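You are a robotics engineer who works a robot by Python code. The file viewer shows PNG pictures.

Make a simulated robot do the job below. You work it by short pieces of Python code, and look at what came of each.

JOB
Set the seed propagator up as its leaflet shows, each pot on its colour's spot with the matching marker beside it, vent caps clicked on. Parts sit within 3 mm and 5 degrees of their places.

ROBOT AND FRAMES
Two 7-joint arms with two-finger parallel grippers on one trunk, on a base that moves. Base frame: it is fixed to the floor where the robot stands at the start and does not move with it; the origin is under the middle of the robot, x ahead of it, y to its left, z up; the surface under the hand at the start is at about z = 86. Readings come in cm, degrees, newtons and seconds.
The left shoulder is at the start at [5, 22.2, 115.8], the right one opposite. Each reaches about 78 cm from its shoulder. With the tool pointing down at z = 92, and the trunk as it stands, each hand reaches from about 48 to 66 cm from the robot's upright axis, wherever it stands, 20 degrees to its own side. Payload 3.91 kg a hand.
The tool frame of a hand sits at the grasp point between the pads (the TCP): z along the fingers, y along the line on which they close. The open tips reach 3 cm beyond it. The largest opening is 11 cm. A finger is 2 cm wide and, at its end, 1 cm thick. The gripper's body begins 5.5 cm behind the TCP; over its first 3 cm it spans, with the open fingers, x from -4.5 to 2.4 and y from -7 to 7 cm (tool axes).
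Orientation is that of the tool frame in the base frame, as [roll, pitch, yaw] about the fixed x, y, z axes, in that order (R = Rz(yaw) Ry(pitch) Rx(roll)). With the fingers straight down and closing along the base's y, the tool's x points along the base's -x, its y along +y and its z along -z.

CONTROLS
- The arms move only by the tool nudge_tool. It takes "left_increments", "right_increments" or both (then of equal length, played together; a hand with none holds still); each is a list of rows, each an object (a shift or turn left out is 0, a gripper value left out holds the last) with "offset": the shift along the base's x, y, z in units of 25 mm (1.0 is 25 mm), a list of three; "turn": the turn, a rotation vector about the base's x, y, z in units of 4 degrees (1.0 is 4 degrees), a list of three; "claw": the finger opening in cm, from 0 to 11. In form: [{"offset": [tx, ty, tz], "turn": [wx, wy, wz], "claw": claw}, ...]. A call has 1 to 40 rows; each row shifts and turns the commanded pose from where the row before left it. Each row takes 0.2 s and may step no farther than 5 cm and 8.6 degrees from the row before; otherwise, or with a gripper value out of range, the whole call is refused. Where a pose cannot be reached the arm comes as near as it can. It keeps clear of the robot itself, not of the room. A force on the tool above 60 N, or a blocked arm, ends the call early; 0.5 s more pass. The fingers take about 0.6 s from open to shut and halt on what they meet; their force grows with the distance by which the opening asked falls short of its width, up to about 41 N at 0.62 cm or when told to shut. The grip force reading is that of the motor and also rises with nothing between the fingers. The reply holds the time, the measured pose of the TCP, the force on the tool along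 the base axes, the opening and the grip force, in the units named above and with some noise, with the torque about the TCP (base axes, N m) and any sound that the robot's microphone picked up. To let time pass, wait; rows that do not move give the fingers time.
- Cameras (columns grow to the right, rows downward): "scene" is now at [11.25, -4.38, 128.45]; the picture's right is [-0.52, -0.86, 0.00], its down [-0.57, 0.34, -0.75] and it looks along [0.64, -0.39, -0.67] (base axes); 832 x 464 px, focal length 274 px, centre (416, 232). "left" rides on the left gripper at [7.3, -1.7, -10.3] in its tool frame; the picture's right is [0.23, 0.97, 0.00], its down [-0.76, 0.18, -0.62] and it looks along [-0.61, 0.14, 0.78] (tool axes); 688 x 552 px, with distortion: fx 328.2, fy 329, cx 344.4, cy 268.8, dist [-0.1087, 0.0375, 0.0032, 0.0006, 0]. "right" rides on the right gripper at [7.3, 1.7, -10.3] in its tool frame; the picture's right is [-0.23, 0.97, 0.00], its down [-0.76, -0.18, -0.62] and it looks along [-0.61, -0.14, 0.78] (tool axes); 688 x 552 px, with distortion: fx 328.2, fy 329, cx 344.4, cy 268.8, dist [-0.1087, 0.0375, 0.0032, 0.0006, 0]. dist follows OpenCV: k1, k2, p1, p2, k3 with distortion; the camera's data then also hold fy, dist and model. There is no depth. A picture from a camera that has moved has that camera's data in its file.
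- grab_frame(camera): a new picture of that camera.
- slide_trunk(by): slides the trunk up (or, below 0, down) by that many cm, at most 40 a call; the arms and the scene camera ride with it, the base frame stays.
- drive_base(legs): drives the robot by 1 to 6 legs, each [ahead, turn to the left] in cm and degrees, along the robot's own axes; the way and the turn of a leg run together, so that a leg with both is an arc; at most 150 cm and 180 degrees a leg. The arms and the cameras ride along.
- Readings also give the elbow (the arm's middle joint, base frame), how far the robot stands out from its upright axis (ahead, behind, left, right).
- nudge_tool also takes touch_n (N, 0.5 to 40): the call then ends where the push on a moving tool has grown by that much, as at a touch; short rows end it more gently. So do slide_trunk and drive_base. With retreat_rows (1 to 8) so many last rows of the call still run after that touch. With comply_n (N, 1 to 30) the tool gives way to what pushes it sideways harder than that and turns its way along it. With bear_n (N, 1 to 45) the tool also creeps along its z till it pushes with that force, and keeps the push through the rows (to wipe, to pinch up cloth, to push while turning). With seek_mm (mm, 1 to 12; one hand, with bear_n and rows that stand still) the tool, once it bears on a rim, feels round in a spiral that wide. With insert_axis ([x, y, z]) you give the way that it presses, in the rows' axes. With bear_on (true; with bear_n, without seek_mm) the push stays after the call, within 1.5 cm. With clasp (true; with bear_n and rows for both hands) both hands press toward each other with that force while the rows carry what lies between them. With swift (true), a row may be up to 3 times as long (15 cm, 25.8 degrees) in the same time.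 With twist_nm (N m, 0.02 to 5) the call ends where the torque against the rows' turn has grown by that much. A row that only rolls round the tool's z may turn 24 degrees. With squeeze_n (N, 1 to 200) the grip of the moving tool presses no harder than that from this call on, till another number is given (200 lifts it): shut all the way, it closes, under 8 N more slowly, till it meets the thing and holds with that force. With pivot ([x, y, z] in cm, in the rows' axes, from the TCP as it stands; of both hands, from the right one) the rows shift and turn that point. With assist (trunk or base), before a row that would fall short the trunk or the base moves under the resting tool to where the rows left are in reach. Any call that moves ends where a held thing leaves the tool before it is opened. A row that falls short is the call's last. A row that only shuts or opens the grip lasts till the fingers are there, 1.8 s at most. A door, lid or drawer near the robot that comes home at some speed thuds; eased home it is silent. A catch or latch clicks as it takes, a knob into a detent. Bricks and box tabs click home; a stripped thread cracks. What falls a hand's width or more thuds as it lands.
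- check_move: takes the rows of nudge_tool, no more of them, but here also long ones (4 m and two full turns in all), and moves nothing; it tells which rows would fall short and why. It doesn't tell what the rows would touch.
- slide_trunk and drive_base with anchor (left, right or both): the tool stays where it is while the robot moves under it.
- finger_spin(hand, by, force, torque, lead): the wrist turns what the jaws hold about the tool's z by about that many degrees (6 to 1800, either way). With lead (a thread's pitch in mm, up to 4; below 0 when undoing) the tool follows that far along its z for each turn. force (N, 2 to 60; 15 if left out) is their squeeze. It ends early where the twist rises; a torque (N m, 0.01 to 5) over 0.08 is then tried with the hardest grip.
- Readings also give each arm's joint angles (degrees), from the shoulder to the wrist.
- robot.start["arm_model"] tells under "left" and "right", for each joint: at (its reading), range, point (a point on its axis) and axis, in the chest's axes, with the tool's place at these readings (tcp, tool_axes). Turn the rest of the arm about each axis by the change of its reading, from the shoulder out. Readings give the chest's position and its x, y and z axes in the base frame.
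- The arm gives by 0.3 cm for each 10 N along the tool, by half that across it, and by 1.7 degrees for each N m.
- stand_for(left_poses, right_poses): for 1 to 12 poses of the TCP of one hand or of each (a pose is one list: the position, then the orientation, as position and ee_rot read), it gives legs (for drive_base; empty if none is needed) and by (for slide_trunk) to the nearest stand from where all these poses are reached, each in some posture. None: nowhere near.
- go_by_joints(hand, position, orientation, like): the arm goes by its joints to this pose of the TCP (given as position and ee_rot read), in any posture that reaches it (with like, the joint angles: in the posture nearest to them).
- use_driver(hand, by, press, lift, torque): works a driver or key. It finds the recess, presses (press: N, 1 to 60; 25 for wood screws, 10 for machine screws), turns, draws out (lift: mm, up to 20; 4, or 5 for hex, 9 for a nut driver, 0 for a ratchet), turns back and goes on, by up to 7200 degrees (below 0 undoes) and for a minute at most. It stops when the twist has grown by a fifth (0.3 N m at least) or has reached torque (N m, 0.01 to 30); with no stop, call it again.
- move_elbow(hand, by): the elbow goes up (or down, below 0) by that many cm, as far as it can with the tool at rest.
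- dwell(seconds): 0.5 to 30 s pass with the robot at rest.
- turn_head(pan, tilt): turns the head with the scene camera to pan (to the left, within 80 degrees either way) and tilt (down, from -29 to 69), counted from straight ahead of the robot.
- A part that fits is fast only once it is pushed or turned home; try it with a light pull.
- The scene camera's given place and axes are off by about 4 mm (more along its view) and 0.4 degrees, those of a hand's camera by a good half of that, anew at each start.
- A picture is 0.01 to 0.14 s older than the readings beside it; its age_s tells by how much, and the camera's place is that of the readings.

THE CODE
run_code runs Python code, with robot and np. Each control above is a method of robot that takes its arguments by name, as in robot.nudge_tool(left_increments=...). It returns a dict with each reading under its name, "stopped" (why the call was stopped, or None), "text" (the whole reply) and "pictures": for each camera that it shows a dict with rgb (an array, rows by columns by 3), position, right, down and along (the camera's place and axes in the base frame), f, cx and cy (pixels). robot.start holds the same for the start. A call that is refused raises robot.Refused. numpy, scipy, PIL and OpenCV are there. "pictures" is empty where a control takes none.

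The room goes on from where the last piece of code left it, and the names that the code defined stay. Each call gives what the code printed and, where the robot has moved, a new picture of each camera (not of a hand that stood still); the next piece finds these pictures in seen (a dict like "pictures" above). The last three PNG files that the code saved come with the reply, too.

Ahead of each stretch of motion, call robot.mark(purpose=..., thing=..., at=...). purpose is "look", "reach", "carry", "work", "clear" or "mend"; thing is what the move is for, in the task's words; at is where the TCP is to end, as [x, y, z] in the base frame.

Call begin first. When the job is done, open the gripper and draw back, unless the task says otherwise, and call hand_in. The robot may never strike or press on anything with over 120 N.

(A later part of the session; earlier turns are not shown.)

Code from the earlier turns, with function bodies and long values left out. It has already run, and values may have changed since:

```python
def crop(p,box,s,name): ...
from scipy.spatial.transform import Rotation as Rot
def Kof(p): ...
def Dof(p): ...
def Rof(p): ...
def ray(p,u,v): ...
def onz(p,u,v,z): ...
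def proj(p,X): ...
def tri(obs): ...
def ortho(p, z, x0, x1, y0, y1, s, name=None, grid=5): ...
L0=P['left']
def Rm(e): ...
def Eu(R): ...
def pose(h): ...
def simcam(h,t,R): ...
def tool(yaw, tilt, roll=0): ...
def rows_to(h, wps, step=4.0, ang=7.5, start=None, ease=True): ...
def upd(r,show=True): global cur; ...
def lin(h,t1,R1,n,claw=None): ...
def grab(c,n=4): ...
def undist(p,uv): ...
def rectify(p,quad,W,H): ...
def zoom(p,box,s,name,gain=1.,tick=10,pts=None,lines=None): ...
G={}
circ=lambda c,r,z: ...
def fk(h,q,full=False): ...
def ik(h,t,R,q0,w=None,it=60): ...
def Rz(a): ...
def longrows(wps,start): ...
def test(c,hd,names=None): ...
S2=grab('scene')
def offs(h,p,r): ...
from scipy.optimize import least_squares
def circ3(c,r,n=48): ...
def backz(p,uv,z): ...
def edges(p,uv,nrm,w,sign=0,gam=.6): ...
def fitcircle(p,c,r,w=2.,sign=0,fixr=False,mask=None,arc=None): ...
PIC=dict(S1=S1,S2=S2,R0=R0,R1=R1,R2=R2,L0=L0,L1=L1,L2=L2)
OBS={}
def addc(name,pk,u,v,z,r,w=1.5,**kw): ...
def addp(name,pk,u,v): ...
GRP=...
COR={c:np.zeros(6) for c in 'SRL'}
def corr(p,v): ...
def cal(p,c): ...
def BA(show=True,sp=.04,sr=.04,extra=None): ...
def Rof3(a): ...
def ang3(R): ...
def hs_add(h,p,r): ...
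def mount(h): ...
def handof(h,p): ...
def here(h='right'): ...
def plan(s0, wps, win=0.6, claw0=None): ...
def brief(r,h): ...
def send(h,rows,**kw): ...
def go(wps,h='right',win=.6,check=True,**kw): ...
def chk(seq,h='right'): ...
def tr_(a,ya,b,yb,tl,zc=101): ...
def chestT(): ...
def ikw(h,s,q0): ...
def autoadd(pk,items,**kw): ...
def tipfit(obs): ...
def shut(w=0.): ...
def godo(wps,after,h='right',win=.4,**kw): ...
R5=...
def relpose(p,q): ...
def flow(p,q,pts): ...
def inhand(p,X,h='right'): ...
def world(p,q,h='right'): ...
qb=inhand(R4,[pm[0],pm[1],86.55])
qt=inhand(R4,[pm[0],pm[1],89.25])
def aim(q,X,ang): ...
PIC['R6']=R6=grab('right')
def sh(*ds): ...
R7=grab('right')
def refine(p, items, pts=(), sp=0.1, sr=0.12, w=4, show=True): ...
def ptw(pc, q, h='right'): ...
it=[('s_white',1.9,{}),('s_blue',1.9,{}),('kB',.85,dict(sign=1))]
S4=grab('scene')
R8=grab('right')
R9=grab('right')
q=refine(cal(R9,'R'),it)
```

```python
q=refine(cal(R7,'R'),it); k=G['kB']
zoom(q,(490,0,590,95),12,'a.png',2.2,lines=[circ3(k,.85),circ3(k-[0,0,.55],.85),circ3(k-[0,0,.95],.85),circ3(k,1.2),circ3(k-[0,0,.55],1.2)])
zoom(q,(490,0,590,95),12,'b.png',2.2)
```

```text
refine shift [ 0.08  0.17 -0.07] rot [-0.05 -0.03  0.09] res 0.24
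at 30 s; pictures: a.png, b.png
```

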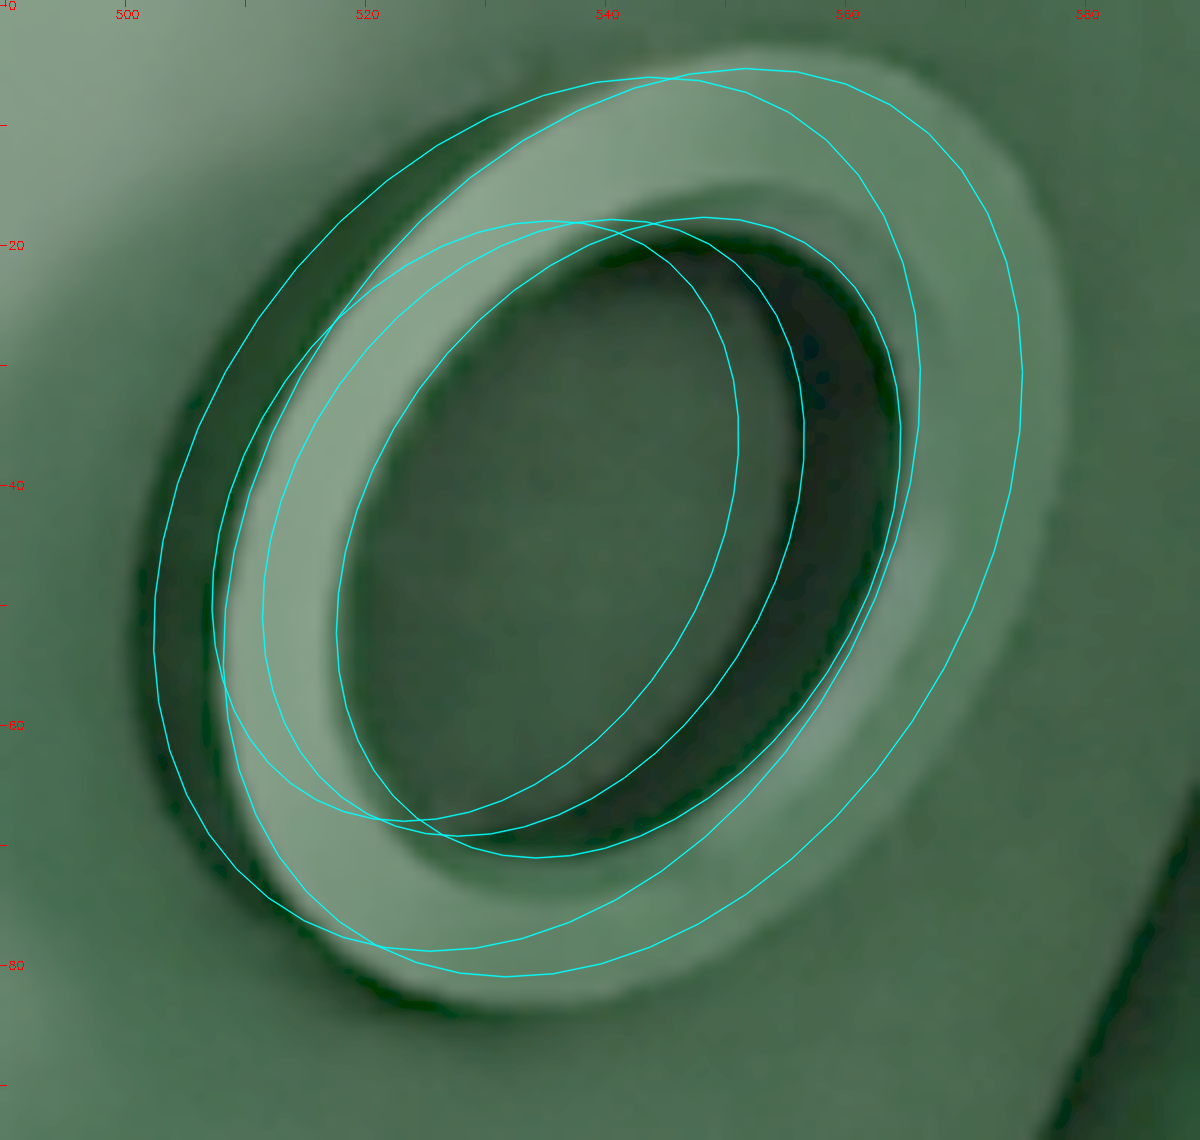

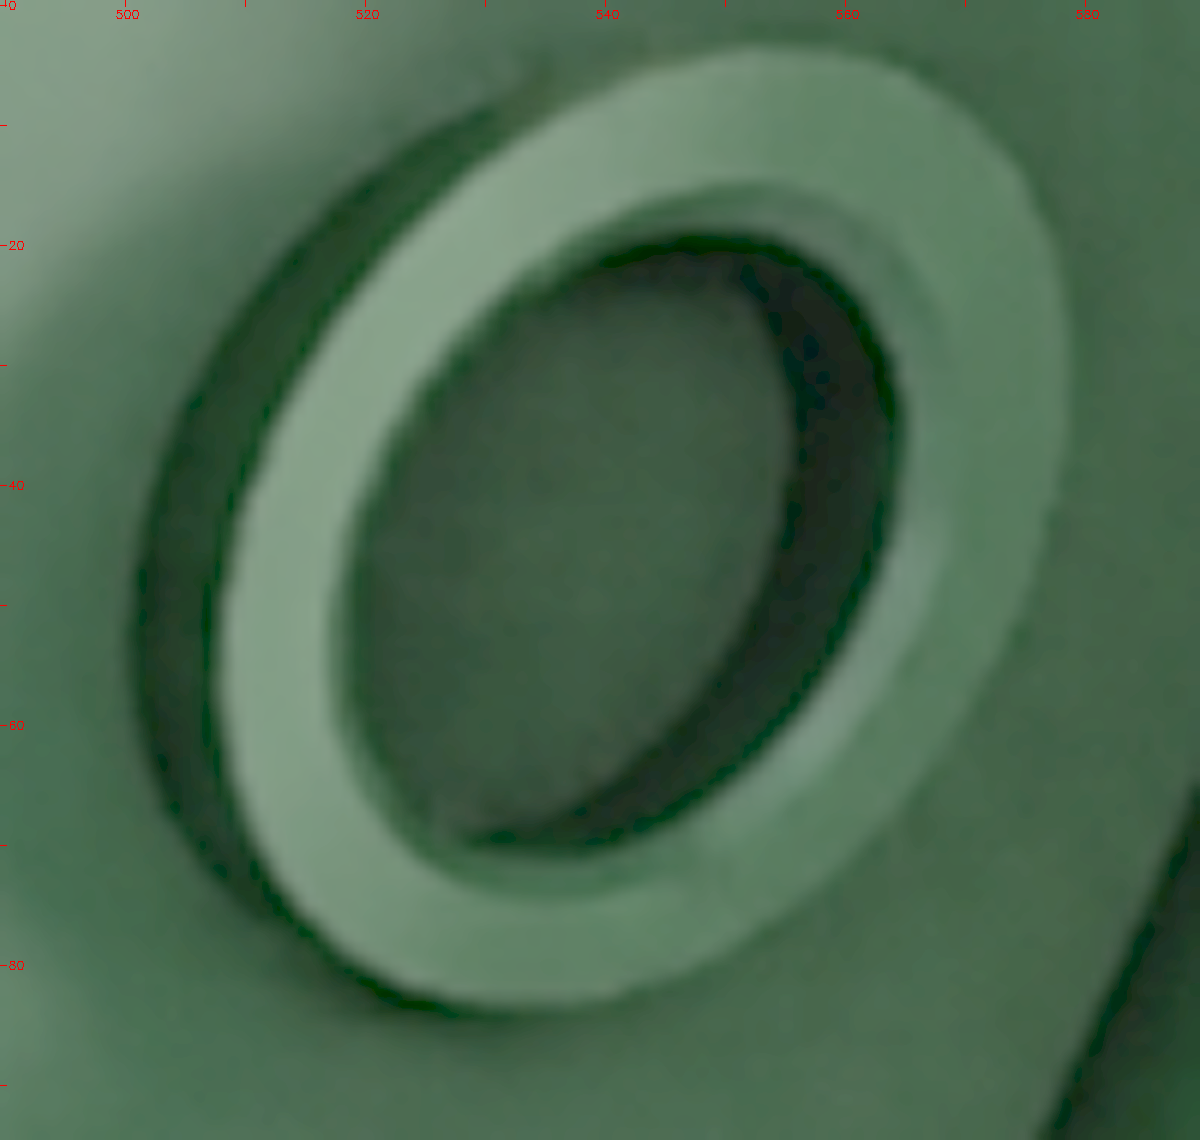

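```python
r=send('right',sh((0,0,.3),(0,0,.3),(0,0,0),(0,0,0),(0,0,0)))
R10=grab('right');q=refine(cal(R10,'R'),it);print('post bottom',ptw(q,qb),'tcp',ptw(q,np.zeros(3)))
```

```text
t 30.6 stop None pos [58.6, -23.6, 91.46] F [-1.3, -5.6, 4.6] T [-0.14, 0.04, 0.04] gap 1.47 23.5 q [69.2, 49.5, -69.2, 87.7, -103.6, 94.4, -33.0] elb [49.82, -50.77, 109.0] chest z 115.69 []
   at [ 58.64 -23.56  91.43 -71.68   0.49  -0.27]
   refine shift [ 0.06  0.11 -0.16] rot [-0.01 -0.04  0.12] res 0.2
post bottom [ 58.76 -23.71  87.21] tcp [ 58.71 -23.44  91.27]
at 31 s; pictures: scene
```

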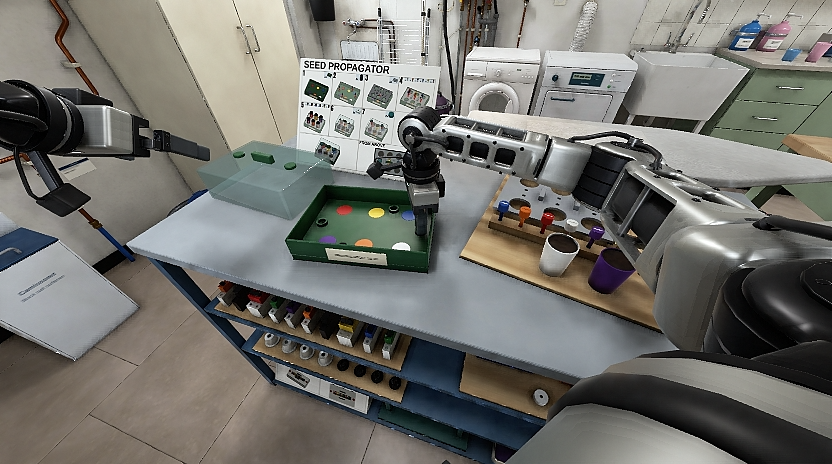

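```python
r=send('right',sh((-.02,-.12,.25),(0,0,.25),(0,0,0),(0,0,0),(0,0,0)))
R10=grab('right');q=refine(cal(R10,'R'),it);print('post bottom',ptw(q,qb),'tcp',ptw(q,np.zeros(3)))
```

```text
t 31.7 stop None pos [58.86, -23.53, 91.67] F [0.3, 0.2, -0.3] T [-0.03, -0.02, -0.05] gap 1.47 23.9 q [69.3, 49.9, -69.0, 88.3, -103.3, 94.5, -32.8] elb [49.45, -51.0, 108.99] chest z 115.52 []
   at [ 58.7  -23.62  91.74 -71.67   0.11  -0.06]
   refine shift [ 0.02  0.15 -0.16] rot [-0.04 -0.03  0.13] res 0.16
post bottom [ 58.77 -23.69  87.51] tcp [ 58.72 -23.46  91.58]
at 32 s; pictures: scene, right
```

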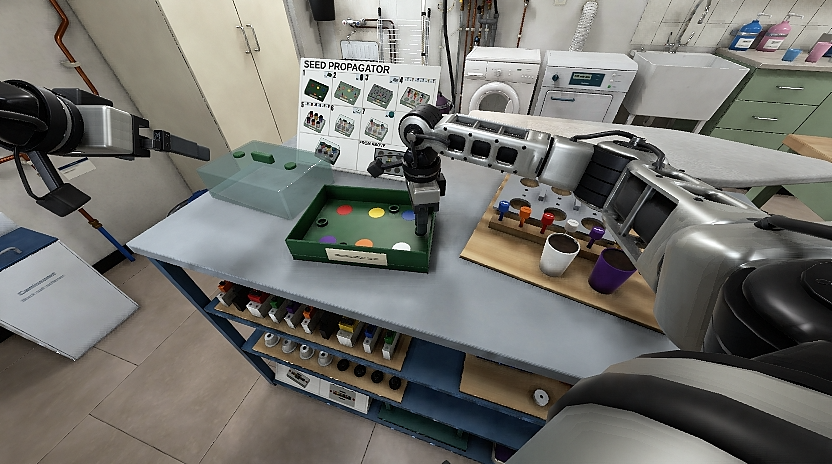

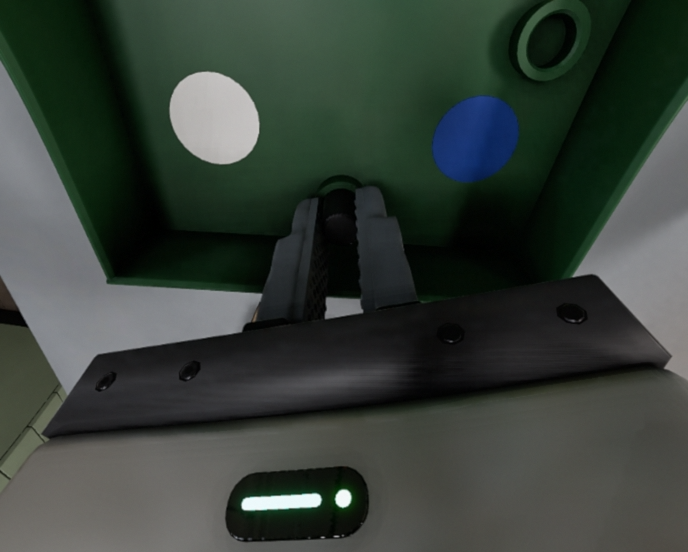

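```python
robot.mark(purpose='clear',thing='first post',at=[58.7,-23.6,99])
s=here()
rows=sh((0,0,-.25))+shut(2.6)
rw,_=plan(s-[0,0,.25,0,0,0],[((s[0],s[1],99.5,s[3],0),14)],.4)
r=send('right',rows+rw)
PIC['R11']=R11=grab('right')
p=cal(R11,'R')
zoom(p,(270,70,420,220),7,'b.png',1.8,lines=[circ3(G['kR'],.85),circ3([G['kR'][0],G['kR'][1],90.25],.8)])
for nm,a in (('B',G['postB_top']),('A',G['postA_top'])):
    for tl in (-18,-12,0):
        for yw in (-40,-60,-80):
            s_=chk([(54,-50,101,yw,tl),(a[0]+2,a[1]+4,101,yw,tl),(*a[:2],97,yw,tl),(*a[:2],90.6,yw,tl),(*a[:2],100,yw,tl)])
            print(nm,tl,yw,s_[28:130] if not s_.startswith('every') else 'OK')
```

```text
t 33.7 stop None pos [58.64, -23.67, 99.51] F [0.8, -0.8, 0.1] T [-0.03, -0.04, -0.02] gap 2.52 0.1 q [77.1, 49.8, -65.7, 89.2, -98.8, 104.1, -31.5] elb [50.54, -50.74, 111.75] chest z 115.52 []
   at [ 58.72 -23.66  99.63 -71.95   0.1   -0.02]
B -18 -40 OK
B -18 -60 OK
B -18 -80 OK
B -12 -40 OK
B -12 -60 OK
B -12 -80 OK
B 0 -40  row 4, 5 (row 4: joint 2, 6 at its end (1 is at the shoulder); short by 6.1 cm and 0.0 degrees; anoth
B 0 -60  row 4, 5 (row 4: joint 2, 6 at its end (1 is at the shoulder); short by 6.1 cm and 0.0 degrees; anoth
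B 0 -80  row 4, 5 (row 4: joint 2, 6 at its end (1 is at the shoulder); short by 6.2 cm and 0.0 degrees; anoth
A -18 -40 OK
A -18 -60 OK
A -18 -80 OK
A -12 -40 OK
A -12 -60  row 4 (row 4: joint 2, 6 at its end (1 is at the shoulder); short by 2.7 cm and 1.0 degrees; another 
A -12 -80  row 3, 4, 5 (row 3: joint 2, 6 at its end (1 is at the shoulder); short by 2.1 cm and 0.0 degrees; an
A 0 -40  row 2, 3, 4, 5 (row 2: joint 2, 6 at its end (1 is at the shoulder); short by 0.6 cm and 0.0 degrees;
A 0 -60  row 2, 3, 4, 5 (row 2: joint 2, 6 at its end (1 is at the shoulder); short by 0.6 cm and 0.0 degrees;
A 0 -80  row 2, 3, 4, 5 (row 2: joint 2, 6 at its end (1 is at the shoulder); short by 0.8 cm and 0.0 degrees;
at 34 s; pictures: scene, right, b.png
```

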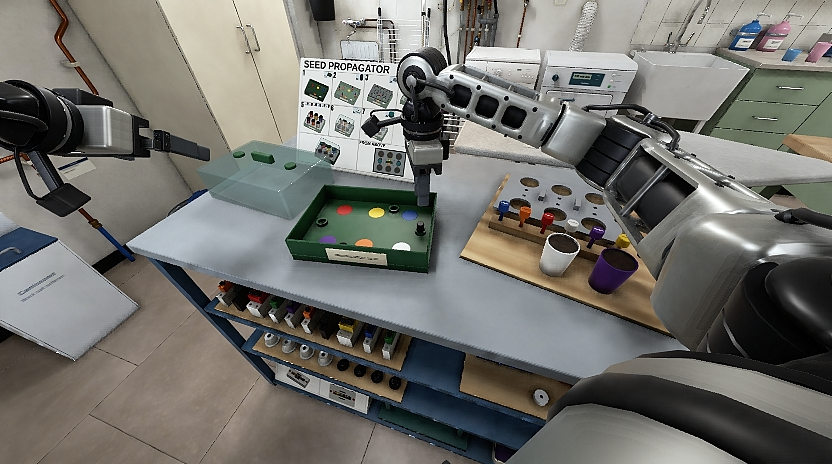

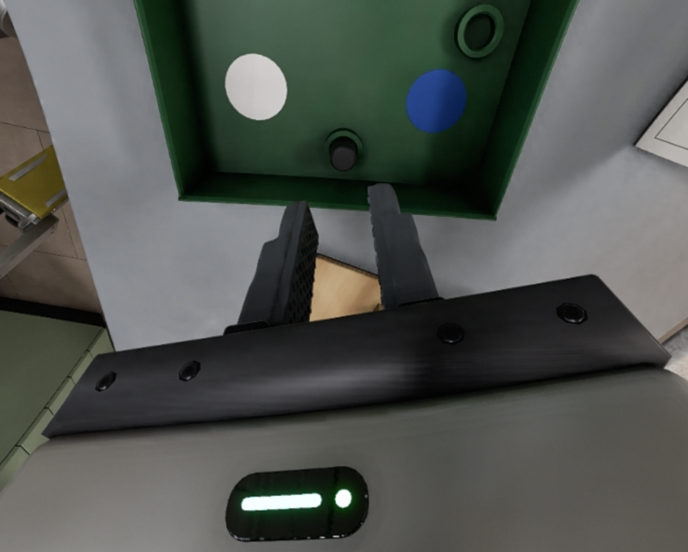

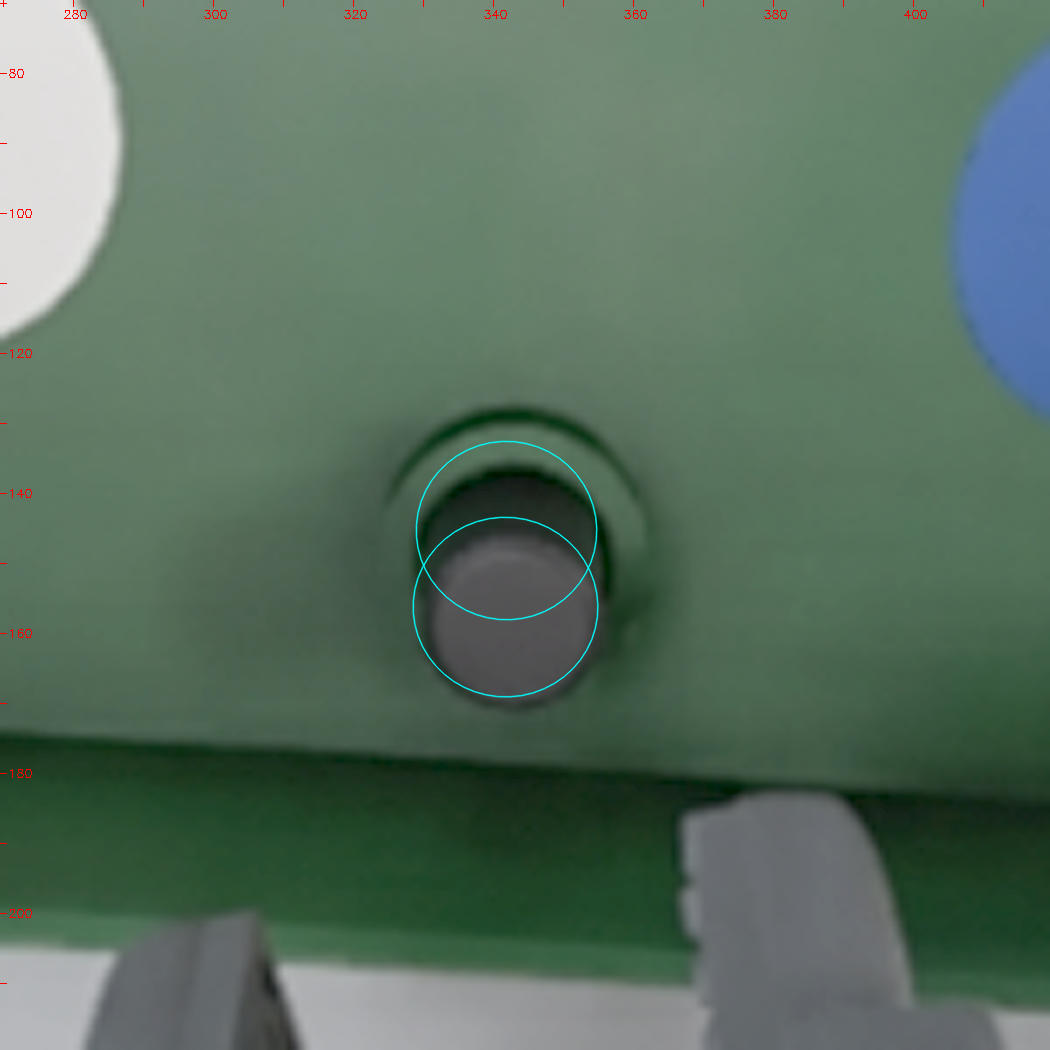

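```python
PIC['R7']=R7
for pk in ('R7','R11'):
    p=cal(PIC[pk],'R')
    for n,r_,kw in it:
        c,rr,m,k=fitcircle(p,G[n],r_,4,**kw); OBS[n][pk]=proj(p,c)[0]
addp('tFR','R6',120.5,274)
BA(False,sp=.09,sr=.08)
for n in GRP['posts']+GRP['spots']+['kL','kB','kR','corner_nr']: print(n,G[n])
cen=np.mean([G[n] for n in GRP['spots']],0); G['kF']=2*cen-G['kB'];G['kF'][2]=G['kB'][2]; print(cen,G['kF'],2*cen-G['kR'],onz(cal(L0,'L'),303,218,88.2))
QP=np.array([-.2,0,2.1])
a=G['postB_top']; w=aim(QP,[a[0],a[1],88.6],(-48,-10)); print(np.array(w))
robot.mark(purpose='reach',thing='second post',at=list(w[:3]))
wp=[((50,-55,101,-58,-6),23,2.8),((w[0],w[1],100,-48,-10),23,2.8),((w[0],w[1],94,-48,-10),14,2.8),(w,8,2.8)]
r=godo(wp,shut(),win=.5)
Rg=grab('right');p=cal(Rg,'R')
zoom(p,(290,160,400,260),10,'b.png',1.8,lines=[circ3(a,.8),circ3([a[0],a[1],86.55],.8)])
```

```text
cost 65.0 {'S': array([ 0.17,  0.02,  0.21,  0.41, -0.15, -0.46]), 'R': array([ 0.05,  0.22,  0.38, -0.13, -0.15, -0.04]), 'L': array([ 0.44, -0.01, -0.29,  0.06, -0.17,  0.18])} sdR [0.11 0.13 0.14 0.14 0.11 0.11]
L0 [ 0.04 -0.   -0.03  0.01 -0.02  0.02] rms 0.18 []
L1 [-0.  0.  0.  0.  0.  0.] rms 0.0 []
R0 [-0.01  0.05 -0.    0.03  0.   -0.01] rms 0.07 []
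R1 [ 0.06  0.03 -0.07 -0.05  0.09  0.02] rms 0.29 []
R11 [-0.06 -0.14  0.13 -0.01  0.01  0.02] rms 0.17 []
R2 [-0.01 -0.    0.02  0.05 -0.05 -0.01] rms 0.23 []
R3 [-0.03 -0.01  0.02 -0.03 -0.05 -0.01] rms 0.09 []
R5 [ 0.01  0.13 -0.01  0.03  0.03 -0.04] rms 0.08 []
R6 [-0.05  0.    0.03 -0.01 -0.02  0.02] rms 0.13 []
R7 [ 0.1  -0.05 -0.07 -0.01 -0.02  0.01] rms 0.12 []
S1 [-0.   -0.02  0.04  0.01  0.04 -0.02] rms 0.25 []
S2 [ 0.01  0.02 -0.03  0.   -0.05  0.  ] rms 0.28 []
postA_top [ 38.71 -83.66  89.11]
postB_top [ 42.3  -79.42  89.11]
postC_top [ 52.46 -65.87  89.1 ]
postD_top [ 57.33 -88.63  89.11]
s_red [64.08 -4.28 87.55]
s_yellow [ 64.15 -12.25  87.55]
s_blue [ 64.31 -20.29  87.55]
s_orange [ 52.94 -12.39  87.55]
s_purple [52.83 -4.38 87.55]
s_white [ 53.14 -20.44  87.55]
kL [58.37 -1.01 88.13]
kB [ 65.67 -16.27  88.14]
kR [ 58.78 -23.66  88.12]
corner_nr [ 34.86 -85.14  86.38]
[ 58.57 -12.34  87.55] [51.48 -8.41 88.14] [58.37 -1.02 86.98] [51.52 -8.5  88.2 ]
[ 42.41 -79.55  90.7  -48.   -10.     0.  ]
t 38.8 stop None pos [42.47, -79.63, 90.57] F [0.4, 0.1, 0.1] T [0.01, -0.02, 0.0] gap 1.47 21.6 q [83.9, 140.5, -102.2, 94.1, -79.6, 81.4, -141.0] elb [17.46, -76.59, 117.27] chest z 115.47 []
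   at [ 42.33 -79.67  90.58 -47.83 -10.17   0.01]
at 39 s; pictures: scene, right, b.png
```

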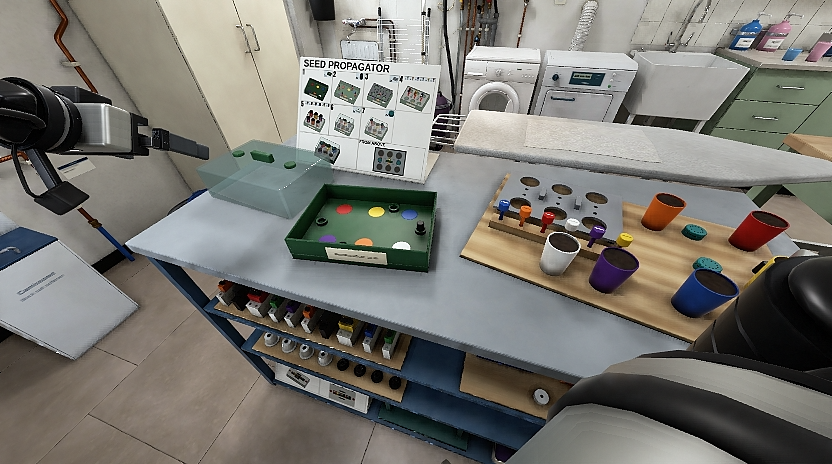

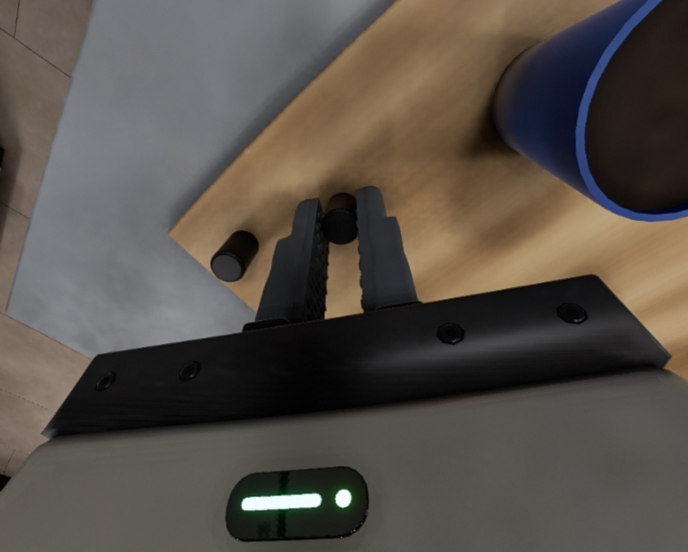

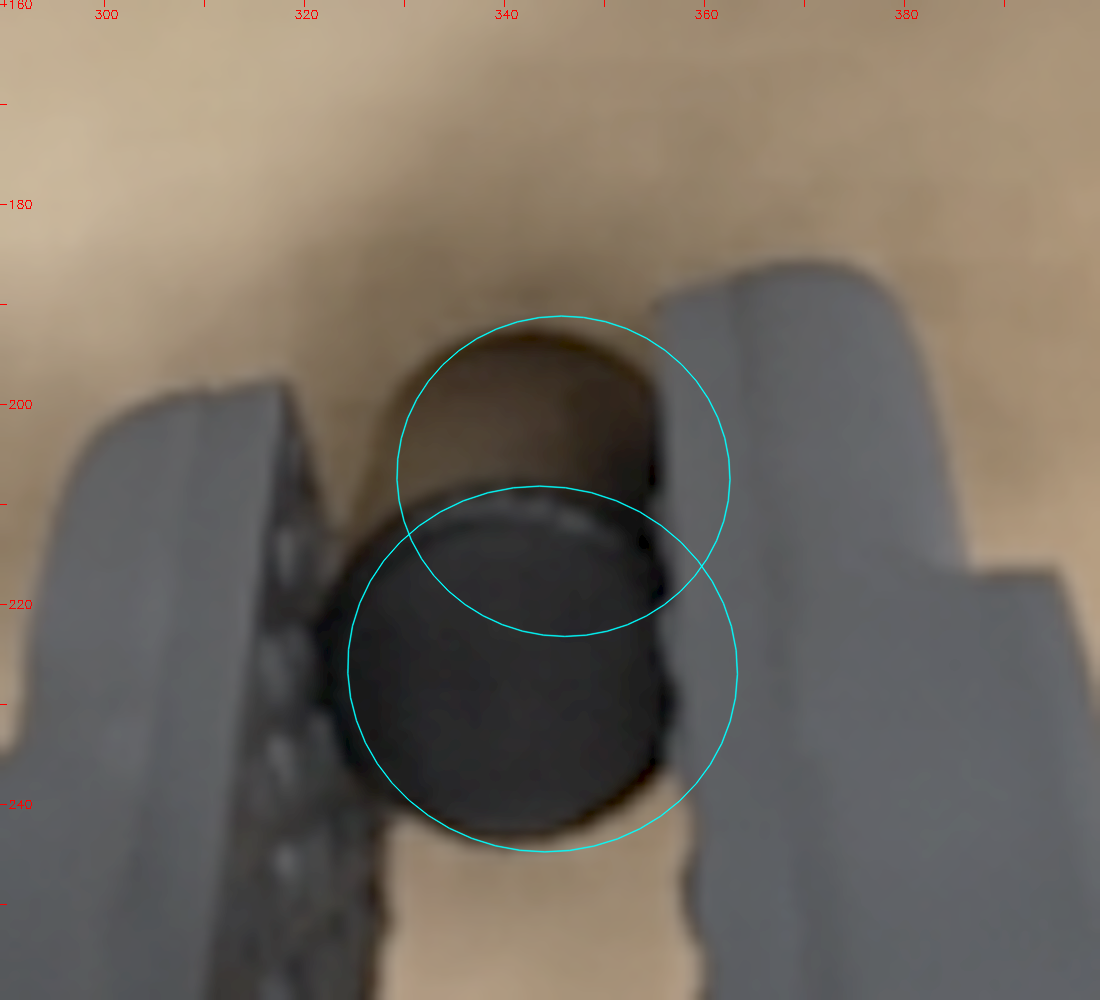

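```python
ZB=86.42;HP=2.7
def meas_post(Rg,a):
    p=cal(Rg,'R'); s=here(); yw=s[3]
    g=world(Rg,QP); g=np.array([g[0],g[1],0])
    ct,_,m1,n1=fitcircle(p,g+[0,0,ZB+HP],.8,4,fixr=True,sign=1,arc=(yw,50))
    cb,_,m2,n2=fitcircle(p,g+[0,0,ZB+.1],.8,4,fixr=True,sign=1,arc=(yw+180,55))
    pm=(ct+cb)/2; qb=inhand(Rg,[pm[0],pm[1],ZB]); print('top',ct,'bot',cb,m1,m2,n1,n2,'qb',qb)
    zoom(p,(290,160,400,260),6,'a.png',1.8,lines=[circ3([pm[0],pm[1],ZB+HP],.8),circ3([pm[0],pm[1],ZB],.8)])
    return qb
PIC['R12']=Rg; autoadd('R12',[('postA_top',.76)],w=4); addp('corner_nr','R12',168,234.5)
qb=meas_post(Rg,a)
b=G['kF']; w=aim(qb,[b[0],b[1],89.2],(-3,-10)); s=here()
robot.mark(purpose='carry',thing='second post to the front socket',at=list(w[:3]))
r=go([((s[0],s[1],100.5,-48,-10),16),((w[0],w[1],100.5,-3,-10),23),(w,12)])
PIC['R13']=R13=grab('right');p=cal(R13,'R')
zoom(p,(280,140,410,260),9,'b.png',1.8,lines=[circ3(b,.85),circ3(b+[0,0,.1],1.27),circ3(world(R13,qb),.8)])
```

```text
postA_top R12 [-1.18  0.19] c [ 38.67 -83.7   89.11] r 0.777 0.08 49
top [ 42.15 -79.47  89.12] bot [ 42.19 -79.56  86.52] 0.10891025153914886 0.041588313418437856 17 19 qb [-0.51 -0.02  4.13]
t 44.2 stop None pos [51.66, -8.2, 93.12] F [-0.3, 0.0, -0.7] T [0.02, 0.02, -0.03] gap 1.47 21.6 q [77.4, 22.4, -74.0, 65.1, -95.5, 95.8, -95.5] elb [48.13, -36.62, 109.85] chest z 115.45 []
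   at [51.62 -8.33 93.05 -3.09 -9.69  0.28]
at 44 s; pictures: scene, right, a.png, b.png
```

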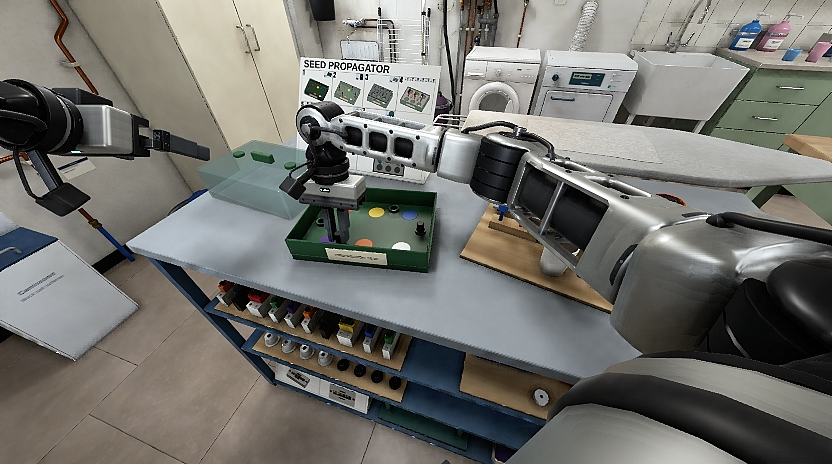

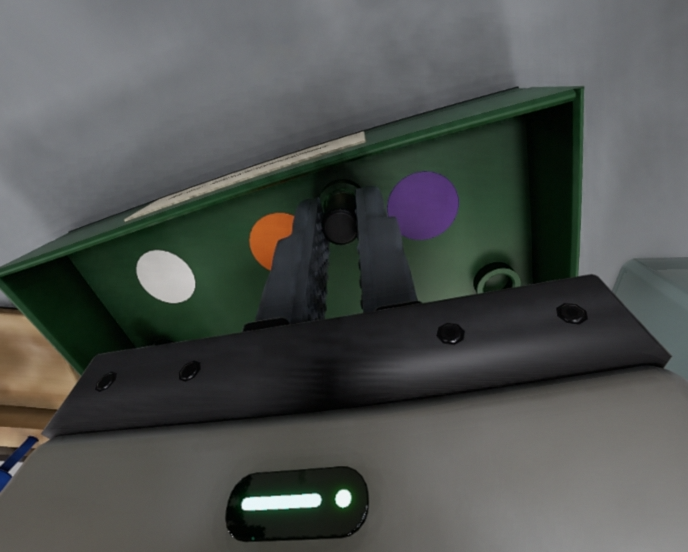

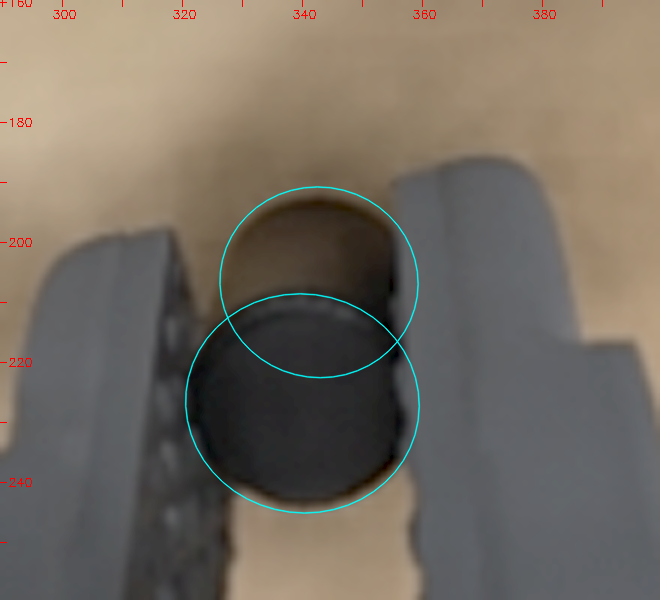

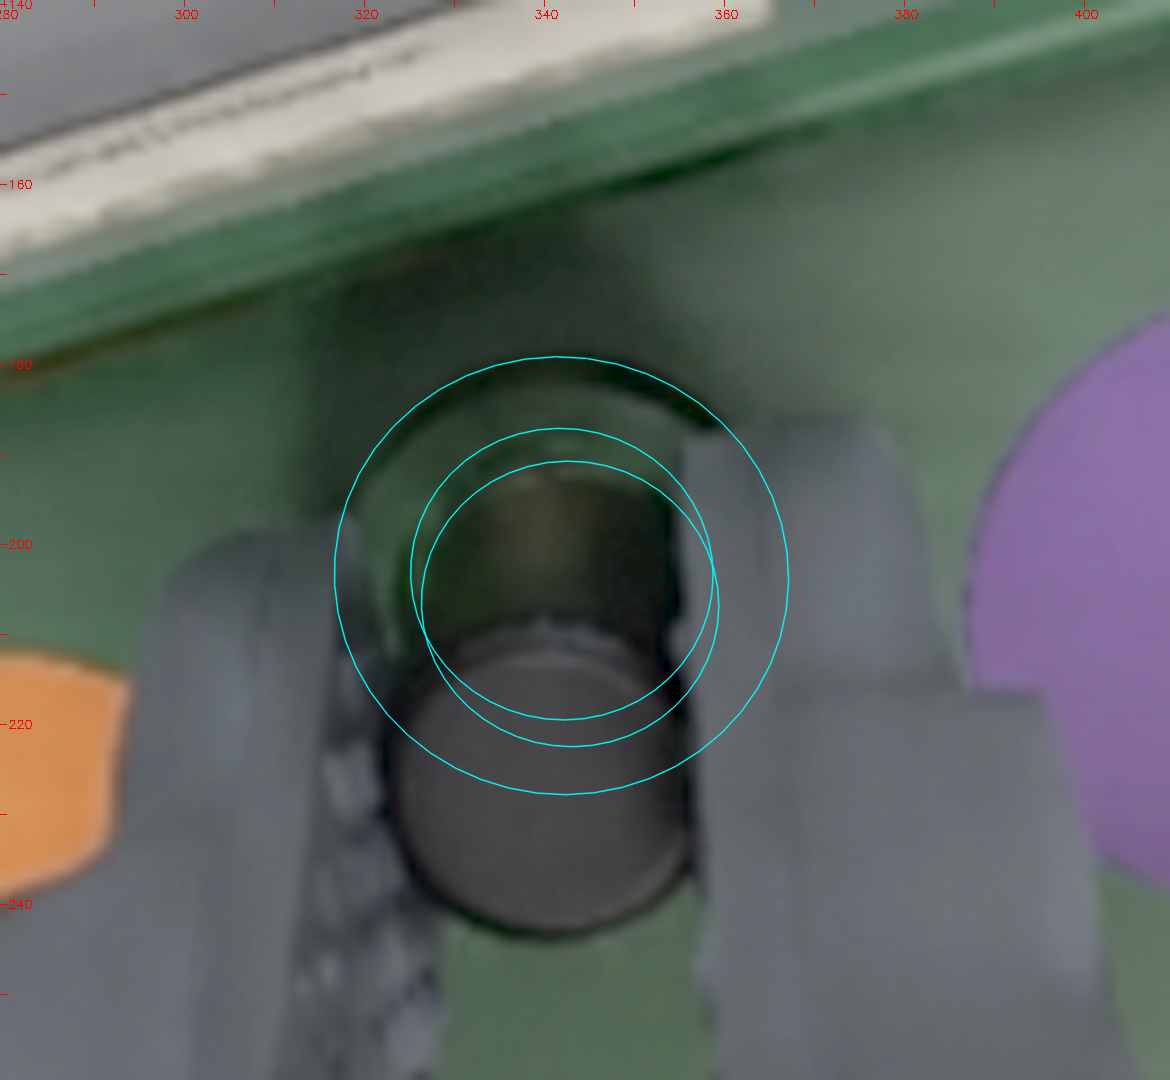

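```python
addp('tFL','R13',583.5,86)
autoadd('R13',[('s_white',1.9),('s_purple',1.9)],w=5)
BA(False,sp=.09,sr=.08)
p=cal(R13,'R'); q=refine(p,[('s_white',1.9,{}),('s_purple',1.9,{}),('s_orange',1.9,dict(fixr=True,arc=(235,60)))],pts=[('tFL',(583.5,86))])
cen=np.mean([G[n] for n in GRP['spots']],0); kF=2*cen-G['kB'];kF[2]=88.25
c1=fitcircle(q,kF,1.27,3,fixr=True,sign=-1,arc=(180,50)); c2=fitcircle(q,kF-[0,0,.7],1.27,3,fixr=True,sign=1,arc=(180,50))
print(kF,c1,c2,'post',ptw(q,qb))
q7=refine(cal(R7,'R'),it); print(G['kB'],fitcircle(q7,[G['kB'][0],G['kB'][1],88.25],1.27,2,sign=-1),fitcircle(q7,[G['kB'][0],G['kB'][1],87.55],1.27,2,sign=1,fixr=True,arc=(185,60)))
zoom(q,(280,140,410,260),9,'b.png',1.8,lines=[circ3(c1[0],1.27),circ3(c2[0],1.27),circ3(ptw(q,qb),.8)])
```

```text
s_white R13 [ 1.52 -1.16] c [ 53.09 -20.29  87.55] r 1.895 0.07 60
s_purple R13 [-0.77  2.16] c [52.93 -4.44 87.55] r 1.851 0.15 54
cost 73.8 {'S': array([ 0.09,  0.  ,  0.22,  0.44, -0.2 , -0.47]), 'R': array([ 0.08,  0.17,  0.34, -0.12, -0.14, -0.01]), 'L': array([ 0.41,  0.03, -0.28,  0.02, -0.25,  0.09])} sdR [0.08 0.1  0.13 0.13 0.11 0.09]
L0 [ 0.03  0.01 -0.02  0.01 -0.02  0.01] rms 0.21 []
L1 [ 0.01 -0.01 -0.01 -0.   -0.   -0.  ] rms 0.01 []
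R0 [-0.01  0.06  0.    0.03  0.01 -0.01] rms 0.08 []
R1 [ 0.06  0.04 -0.08 -0.05  0.11  0.02] rms 0.31 []
R11 [-0.06 -0.12  0.13 -0.01  0.01  0.02] rms 0.15 []
R12 [ 0.03 -0.05  0.02 -0.02 -0.02 -0.04] rms 0.29 []
R13 [ 0.01 -0.   -0.1   0.01 -0.01  0.05] rms 0.08 []
R2 [-0.02  0.01  0.02  0.05 -0.03  0.  ] rms 0.27 []
R3 [-0.05  0.    0.03 -0.03 -0.04 -0.01] rms 0.09 []
R5 [ 0.    0.13  0.01  0.02  0.02 -0.05] rms 0.06 []
R6 [-0.05  0.    0.05 -0.02 -0.01  0.01] rms 0.15 []
R7 [ 0.1  -0.05 -0.05 -0.01 -0.02  0.  ] rms 0.12 []
S1 [-0.02 -0.02  0.02  0.01  0.04 -0.01] rms 0.25 []
S2 [ 0.02  0.02 -0.01  0.   -0.04 -0.  ] rms 0.28 []
   refine shift [-0.05  0.05  0.07] rot [0.05 0.03 0.09] res 0.31
[51.59 -8.4  88.25] (array([51.56, -8.38, 88.25]), 1.27, 0.08796454837310327, 17) (array([51.55, -8.38, 87.55]), 1.27, 0.0976151818825751, 16) post [51.39 -8.28 88.97]
   refine shift [0.09 0.08 0.01] rot [-0.02 -0.06  0.03] res 0.05
[ 65.7  -16.23  88.09] (array([ 65.69, -16.23,  88.25]), np.float64(1.259610135177444), 0.07720612188967854, 60) (array([ 65.69, -16.23,  87.55]), 1.27, 0.16179837116386783, 20)
at 44 s; pictures: b.png
```

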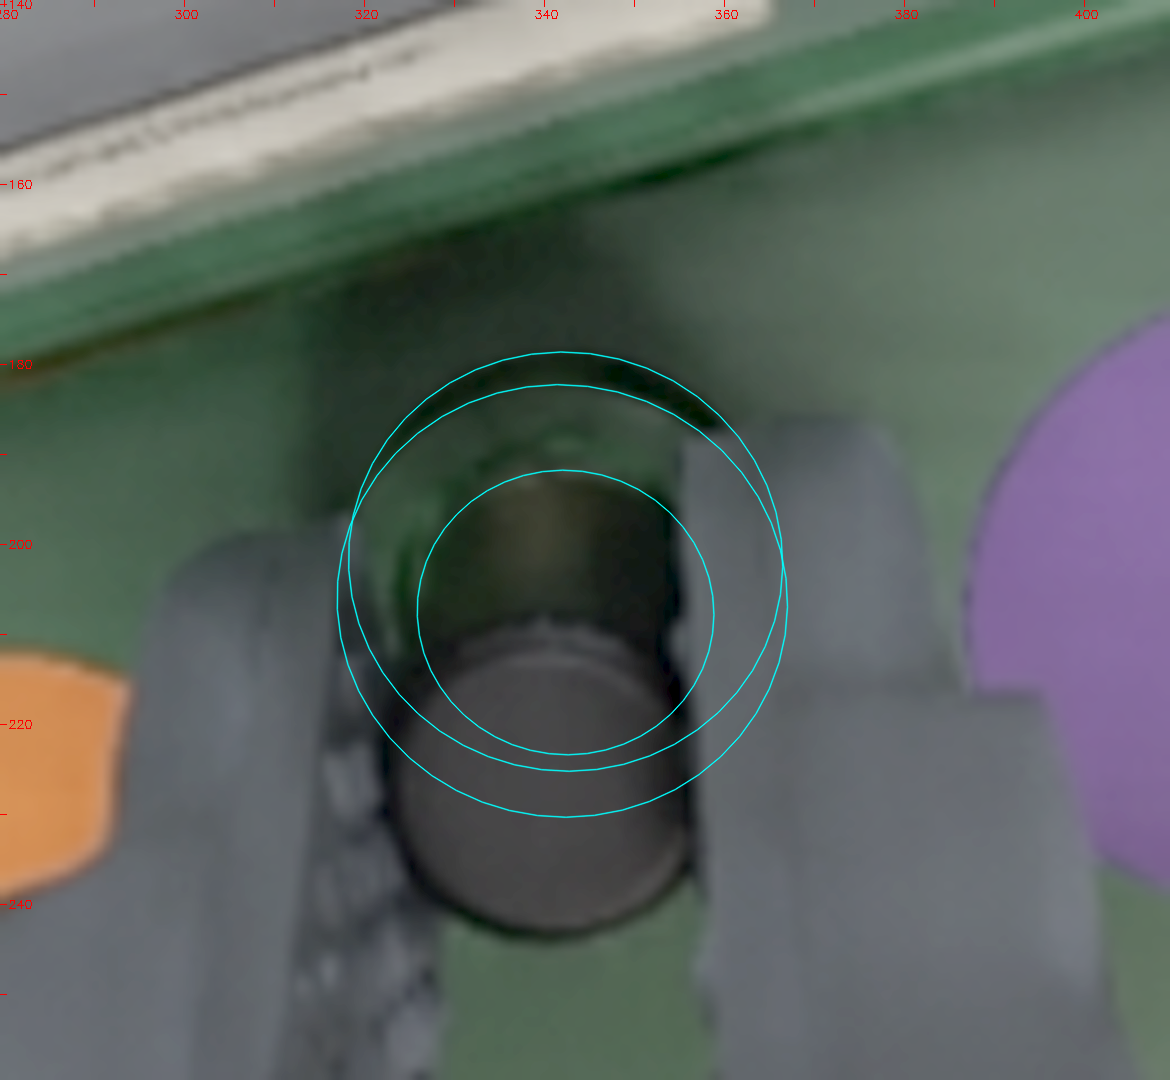

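```python
def seat(d,dz,n1=2,step=.25,touch=10,h='right',first=.5):
    # sideways correction d during the first bit of the way, then straight down by dz in all
    rows=sh(*[(d[0]/n1,d[1]/n1,-first/n1)]*n1); n=int(np.ceil((dz-first)/step)); rows+=sh(*[(0,0,-(dz-first)/n)]*n)
    return send(h,rows,touch_n=touch)
robot.mark(purpose='carry',thing='second post into the front socket',at=[51.8,-8.4,91.6])
r=seat((.15,-.09),1.5,first=.4)
Rs=grab('right'); q=refine(cal(Rs,'R'),[('s_white',1.9,{}),('s_purple',1.9,{}),('s_orange',1.9,dict(fixr=True,arc=(235,60)))]); print('post',ptw(q,qb))
zoom(q,(280,140,410,260),6,'b.png',1.8)
```

```text
t 45.9 stop None pos [51.82, -8.44, 92.0] F [1.5, -0.8, 3.1] T [-0.03, 0.01, 0.01] gap 1.47 21.6 q [76.4, 22.4, -74.4, 64.5, -96.0, 94.6, -96.2] elb [48.06, -36.71, 109.42] chest z 115.46 []
   at [51.75 -8.49 92.03 -3.21 -9.75  0.18]
   refine shift [-0.01  0.15 -0.04] rot [0.01 0.04 0.1 ] res 0.42
post [51.54 -8.36 87.82]
at 46 s; pictures: scene, right, b.png
```

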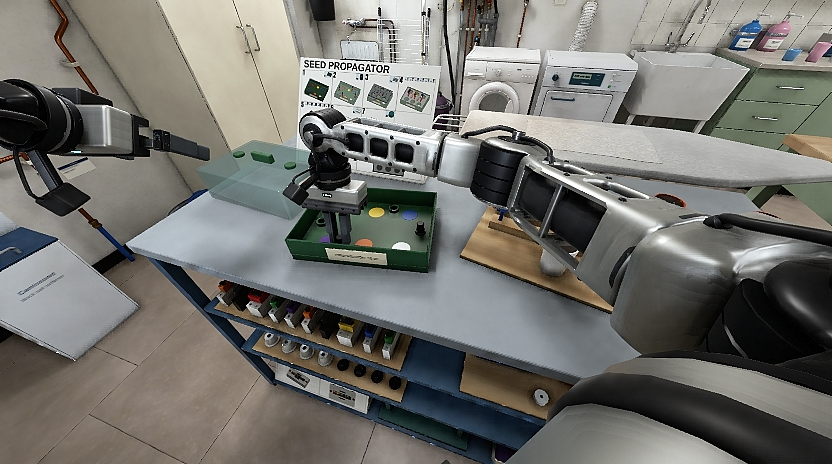

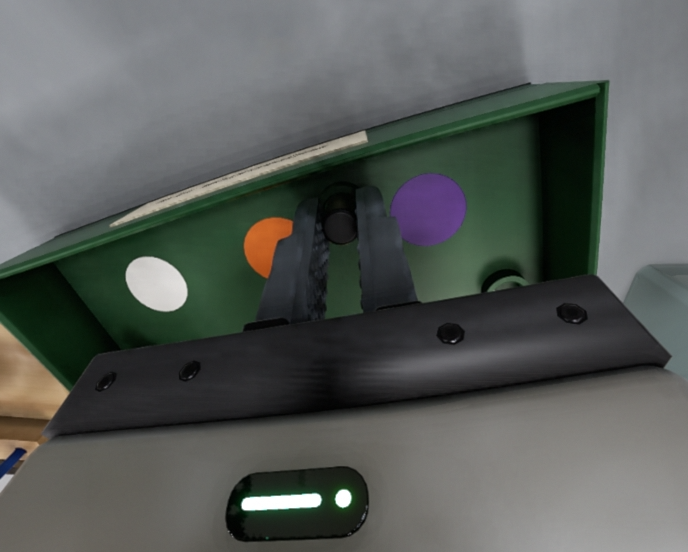

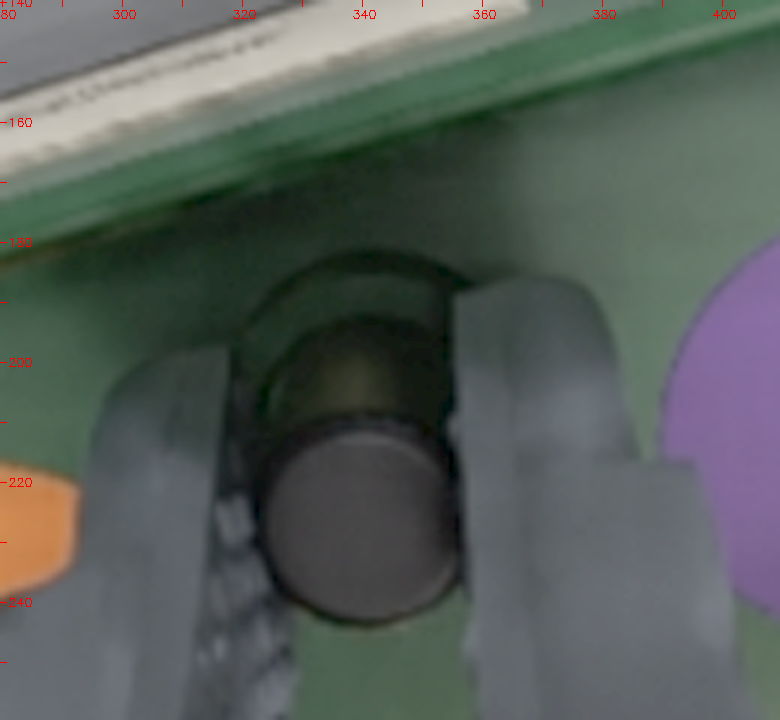

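```python
r=send('right',sh((.04,-.02,-.2),(0,0,-.2),(0,0,-.15)),touch_n=10)
Rs=grab('right'); q=refine(cal(Rs,'R'),[('s_white',1.9,{}),('s_purple',1.9,{}),('s_orange',1.9,dict(fixr=True,arc=(235,60)))]); print('post',ptw(q,qb))
```

```text
t 46.8 stop None pos [51.83, -8.48, 91.53] F [0.8, -0.9, 3.7] T [-0.05, -0.02, -0.02] gap 1.47 21.7 q [76.1, 22.3, -74.7, 64.1, -96.3, 94.2, -96.5] elb [47.88, -36.57, 109.27] chest z 115.45 []
   at [51.83 -8.42 91.35 -3.08 -9.7   0.09]
   refine shift [-0.03  0.    0.13] rot [ 0.02  0.08 -0.05] res 0.1
post [51.6  -8.44 87.32]
at 47 s; pictures: scene, right
```

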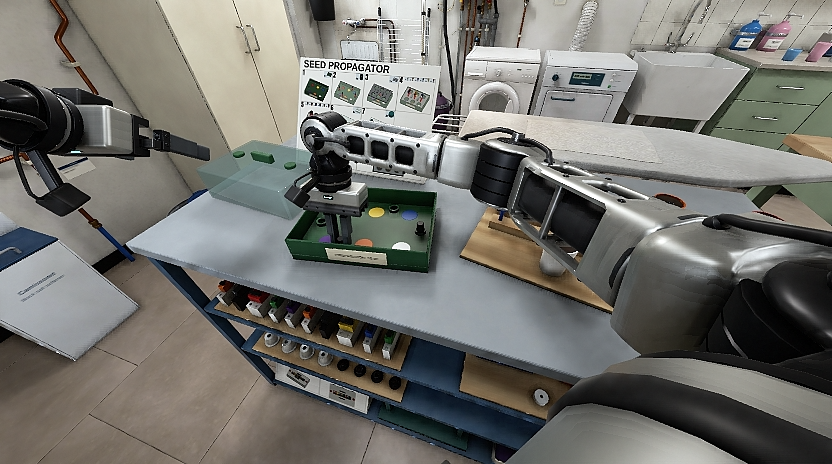

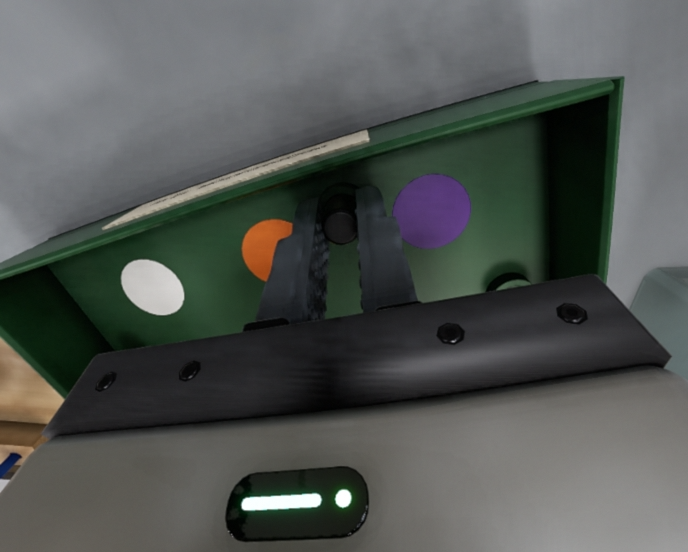

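```python
def clear(thing,claw,z,h='right',pre=None,v=14):
    s=here(h); robot.mark(purpose='clear',thing=thing,at=[float(s[0]),float(s[1]),z])
    rows=(sh(pre) if pre is not None else [])+shut(claw)
    rw,_=plan(s+(np.r_[pre,0,0,0] if pre is not None else 0),[((s[0],s[1],z,*s[3:]),v)],.4)
    return send(h,rows+rw)
r=clear('second post',2.7,97.5)
PIC['R14']=R14=grab('right');p=cal(R14,'R')
zoom(p,(200,100,540,300),3.5,'a.png',1.8,lines=[circ3([51.57,-8.39,88.25],1.27),circ3([51.57,-8.39,90.05],.8)])
a=G['postA_top']; w=aim(QP,[a[0],a[1],88.7],(-42,-17)); print(np.array(w))
wp=[((51,-13,101,-7,-10),20,2.8),((48,-55,101,-30,-15),23,2.8),((w[0],w[1],100,-42,-17),23,2.8),((w[0],w[1],94,-42,-17),14,2.8),(w,8,2.8)]
rows,Q=plan(here(),wp,.5); print(len(rows),robot.check_move(right_increments=rows)['text'])
w2=aim(QP,[58.37,-1.0,89.9],(-125,-17))
print(chk([x[0] for x in wp]+[(w[0],w[1],100,-42,-17),(50,-45,101,-85,-17),(w2[0],w2[1],100,-125,-17),w2]))
```

```text
t 49.0 stop None pos [51.91, -8.47, 97.42] F [0.7, -0.1, -0.2] T [0.02, -0.02, -0.03] gap 2.65 0.1 q [81.6, 22.7, -72.6, 65.5, -93.2, 100.2, -94.6] elb [48.59, -36.67, 111.89] chest z 115.45 []
   at [51.78 -8.52 97.51 -3.06 -9.71  0.26]
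[ 39.   -83.86  90.77 -42.   -17.     0.  ]
24 every row is in reach
every row is in reach
at 49 s; pictures: scene, right, a.png
```

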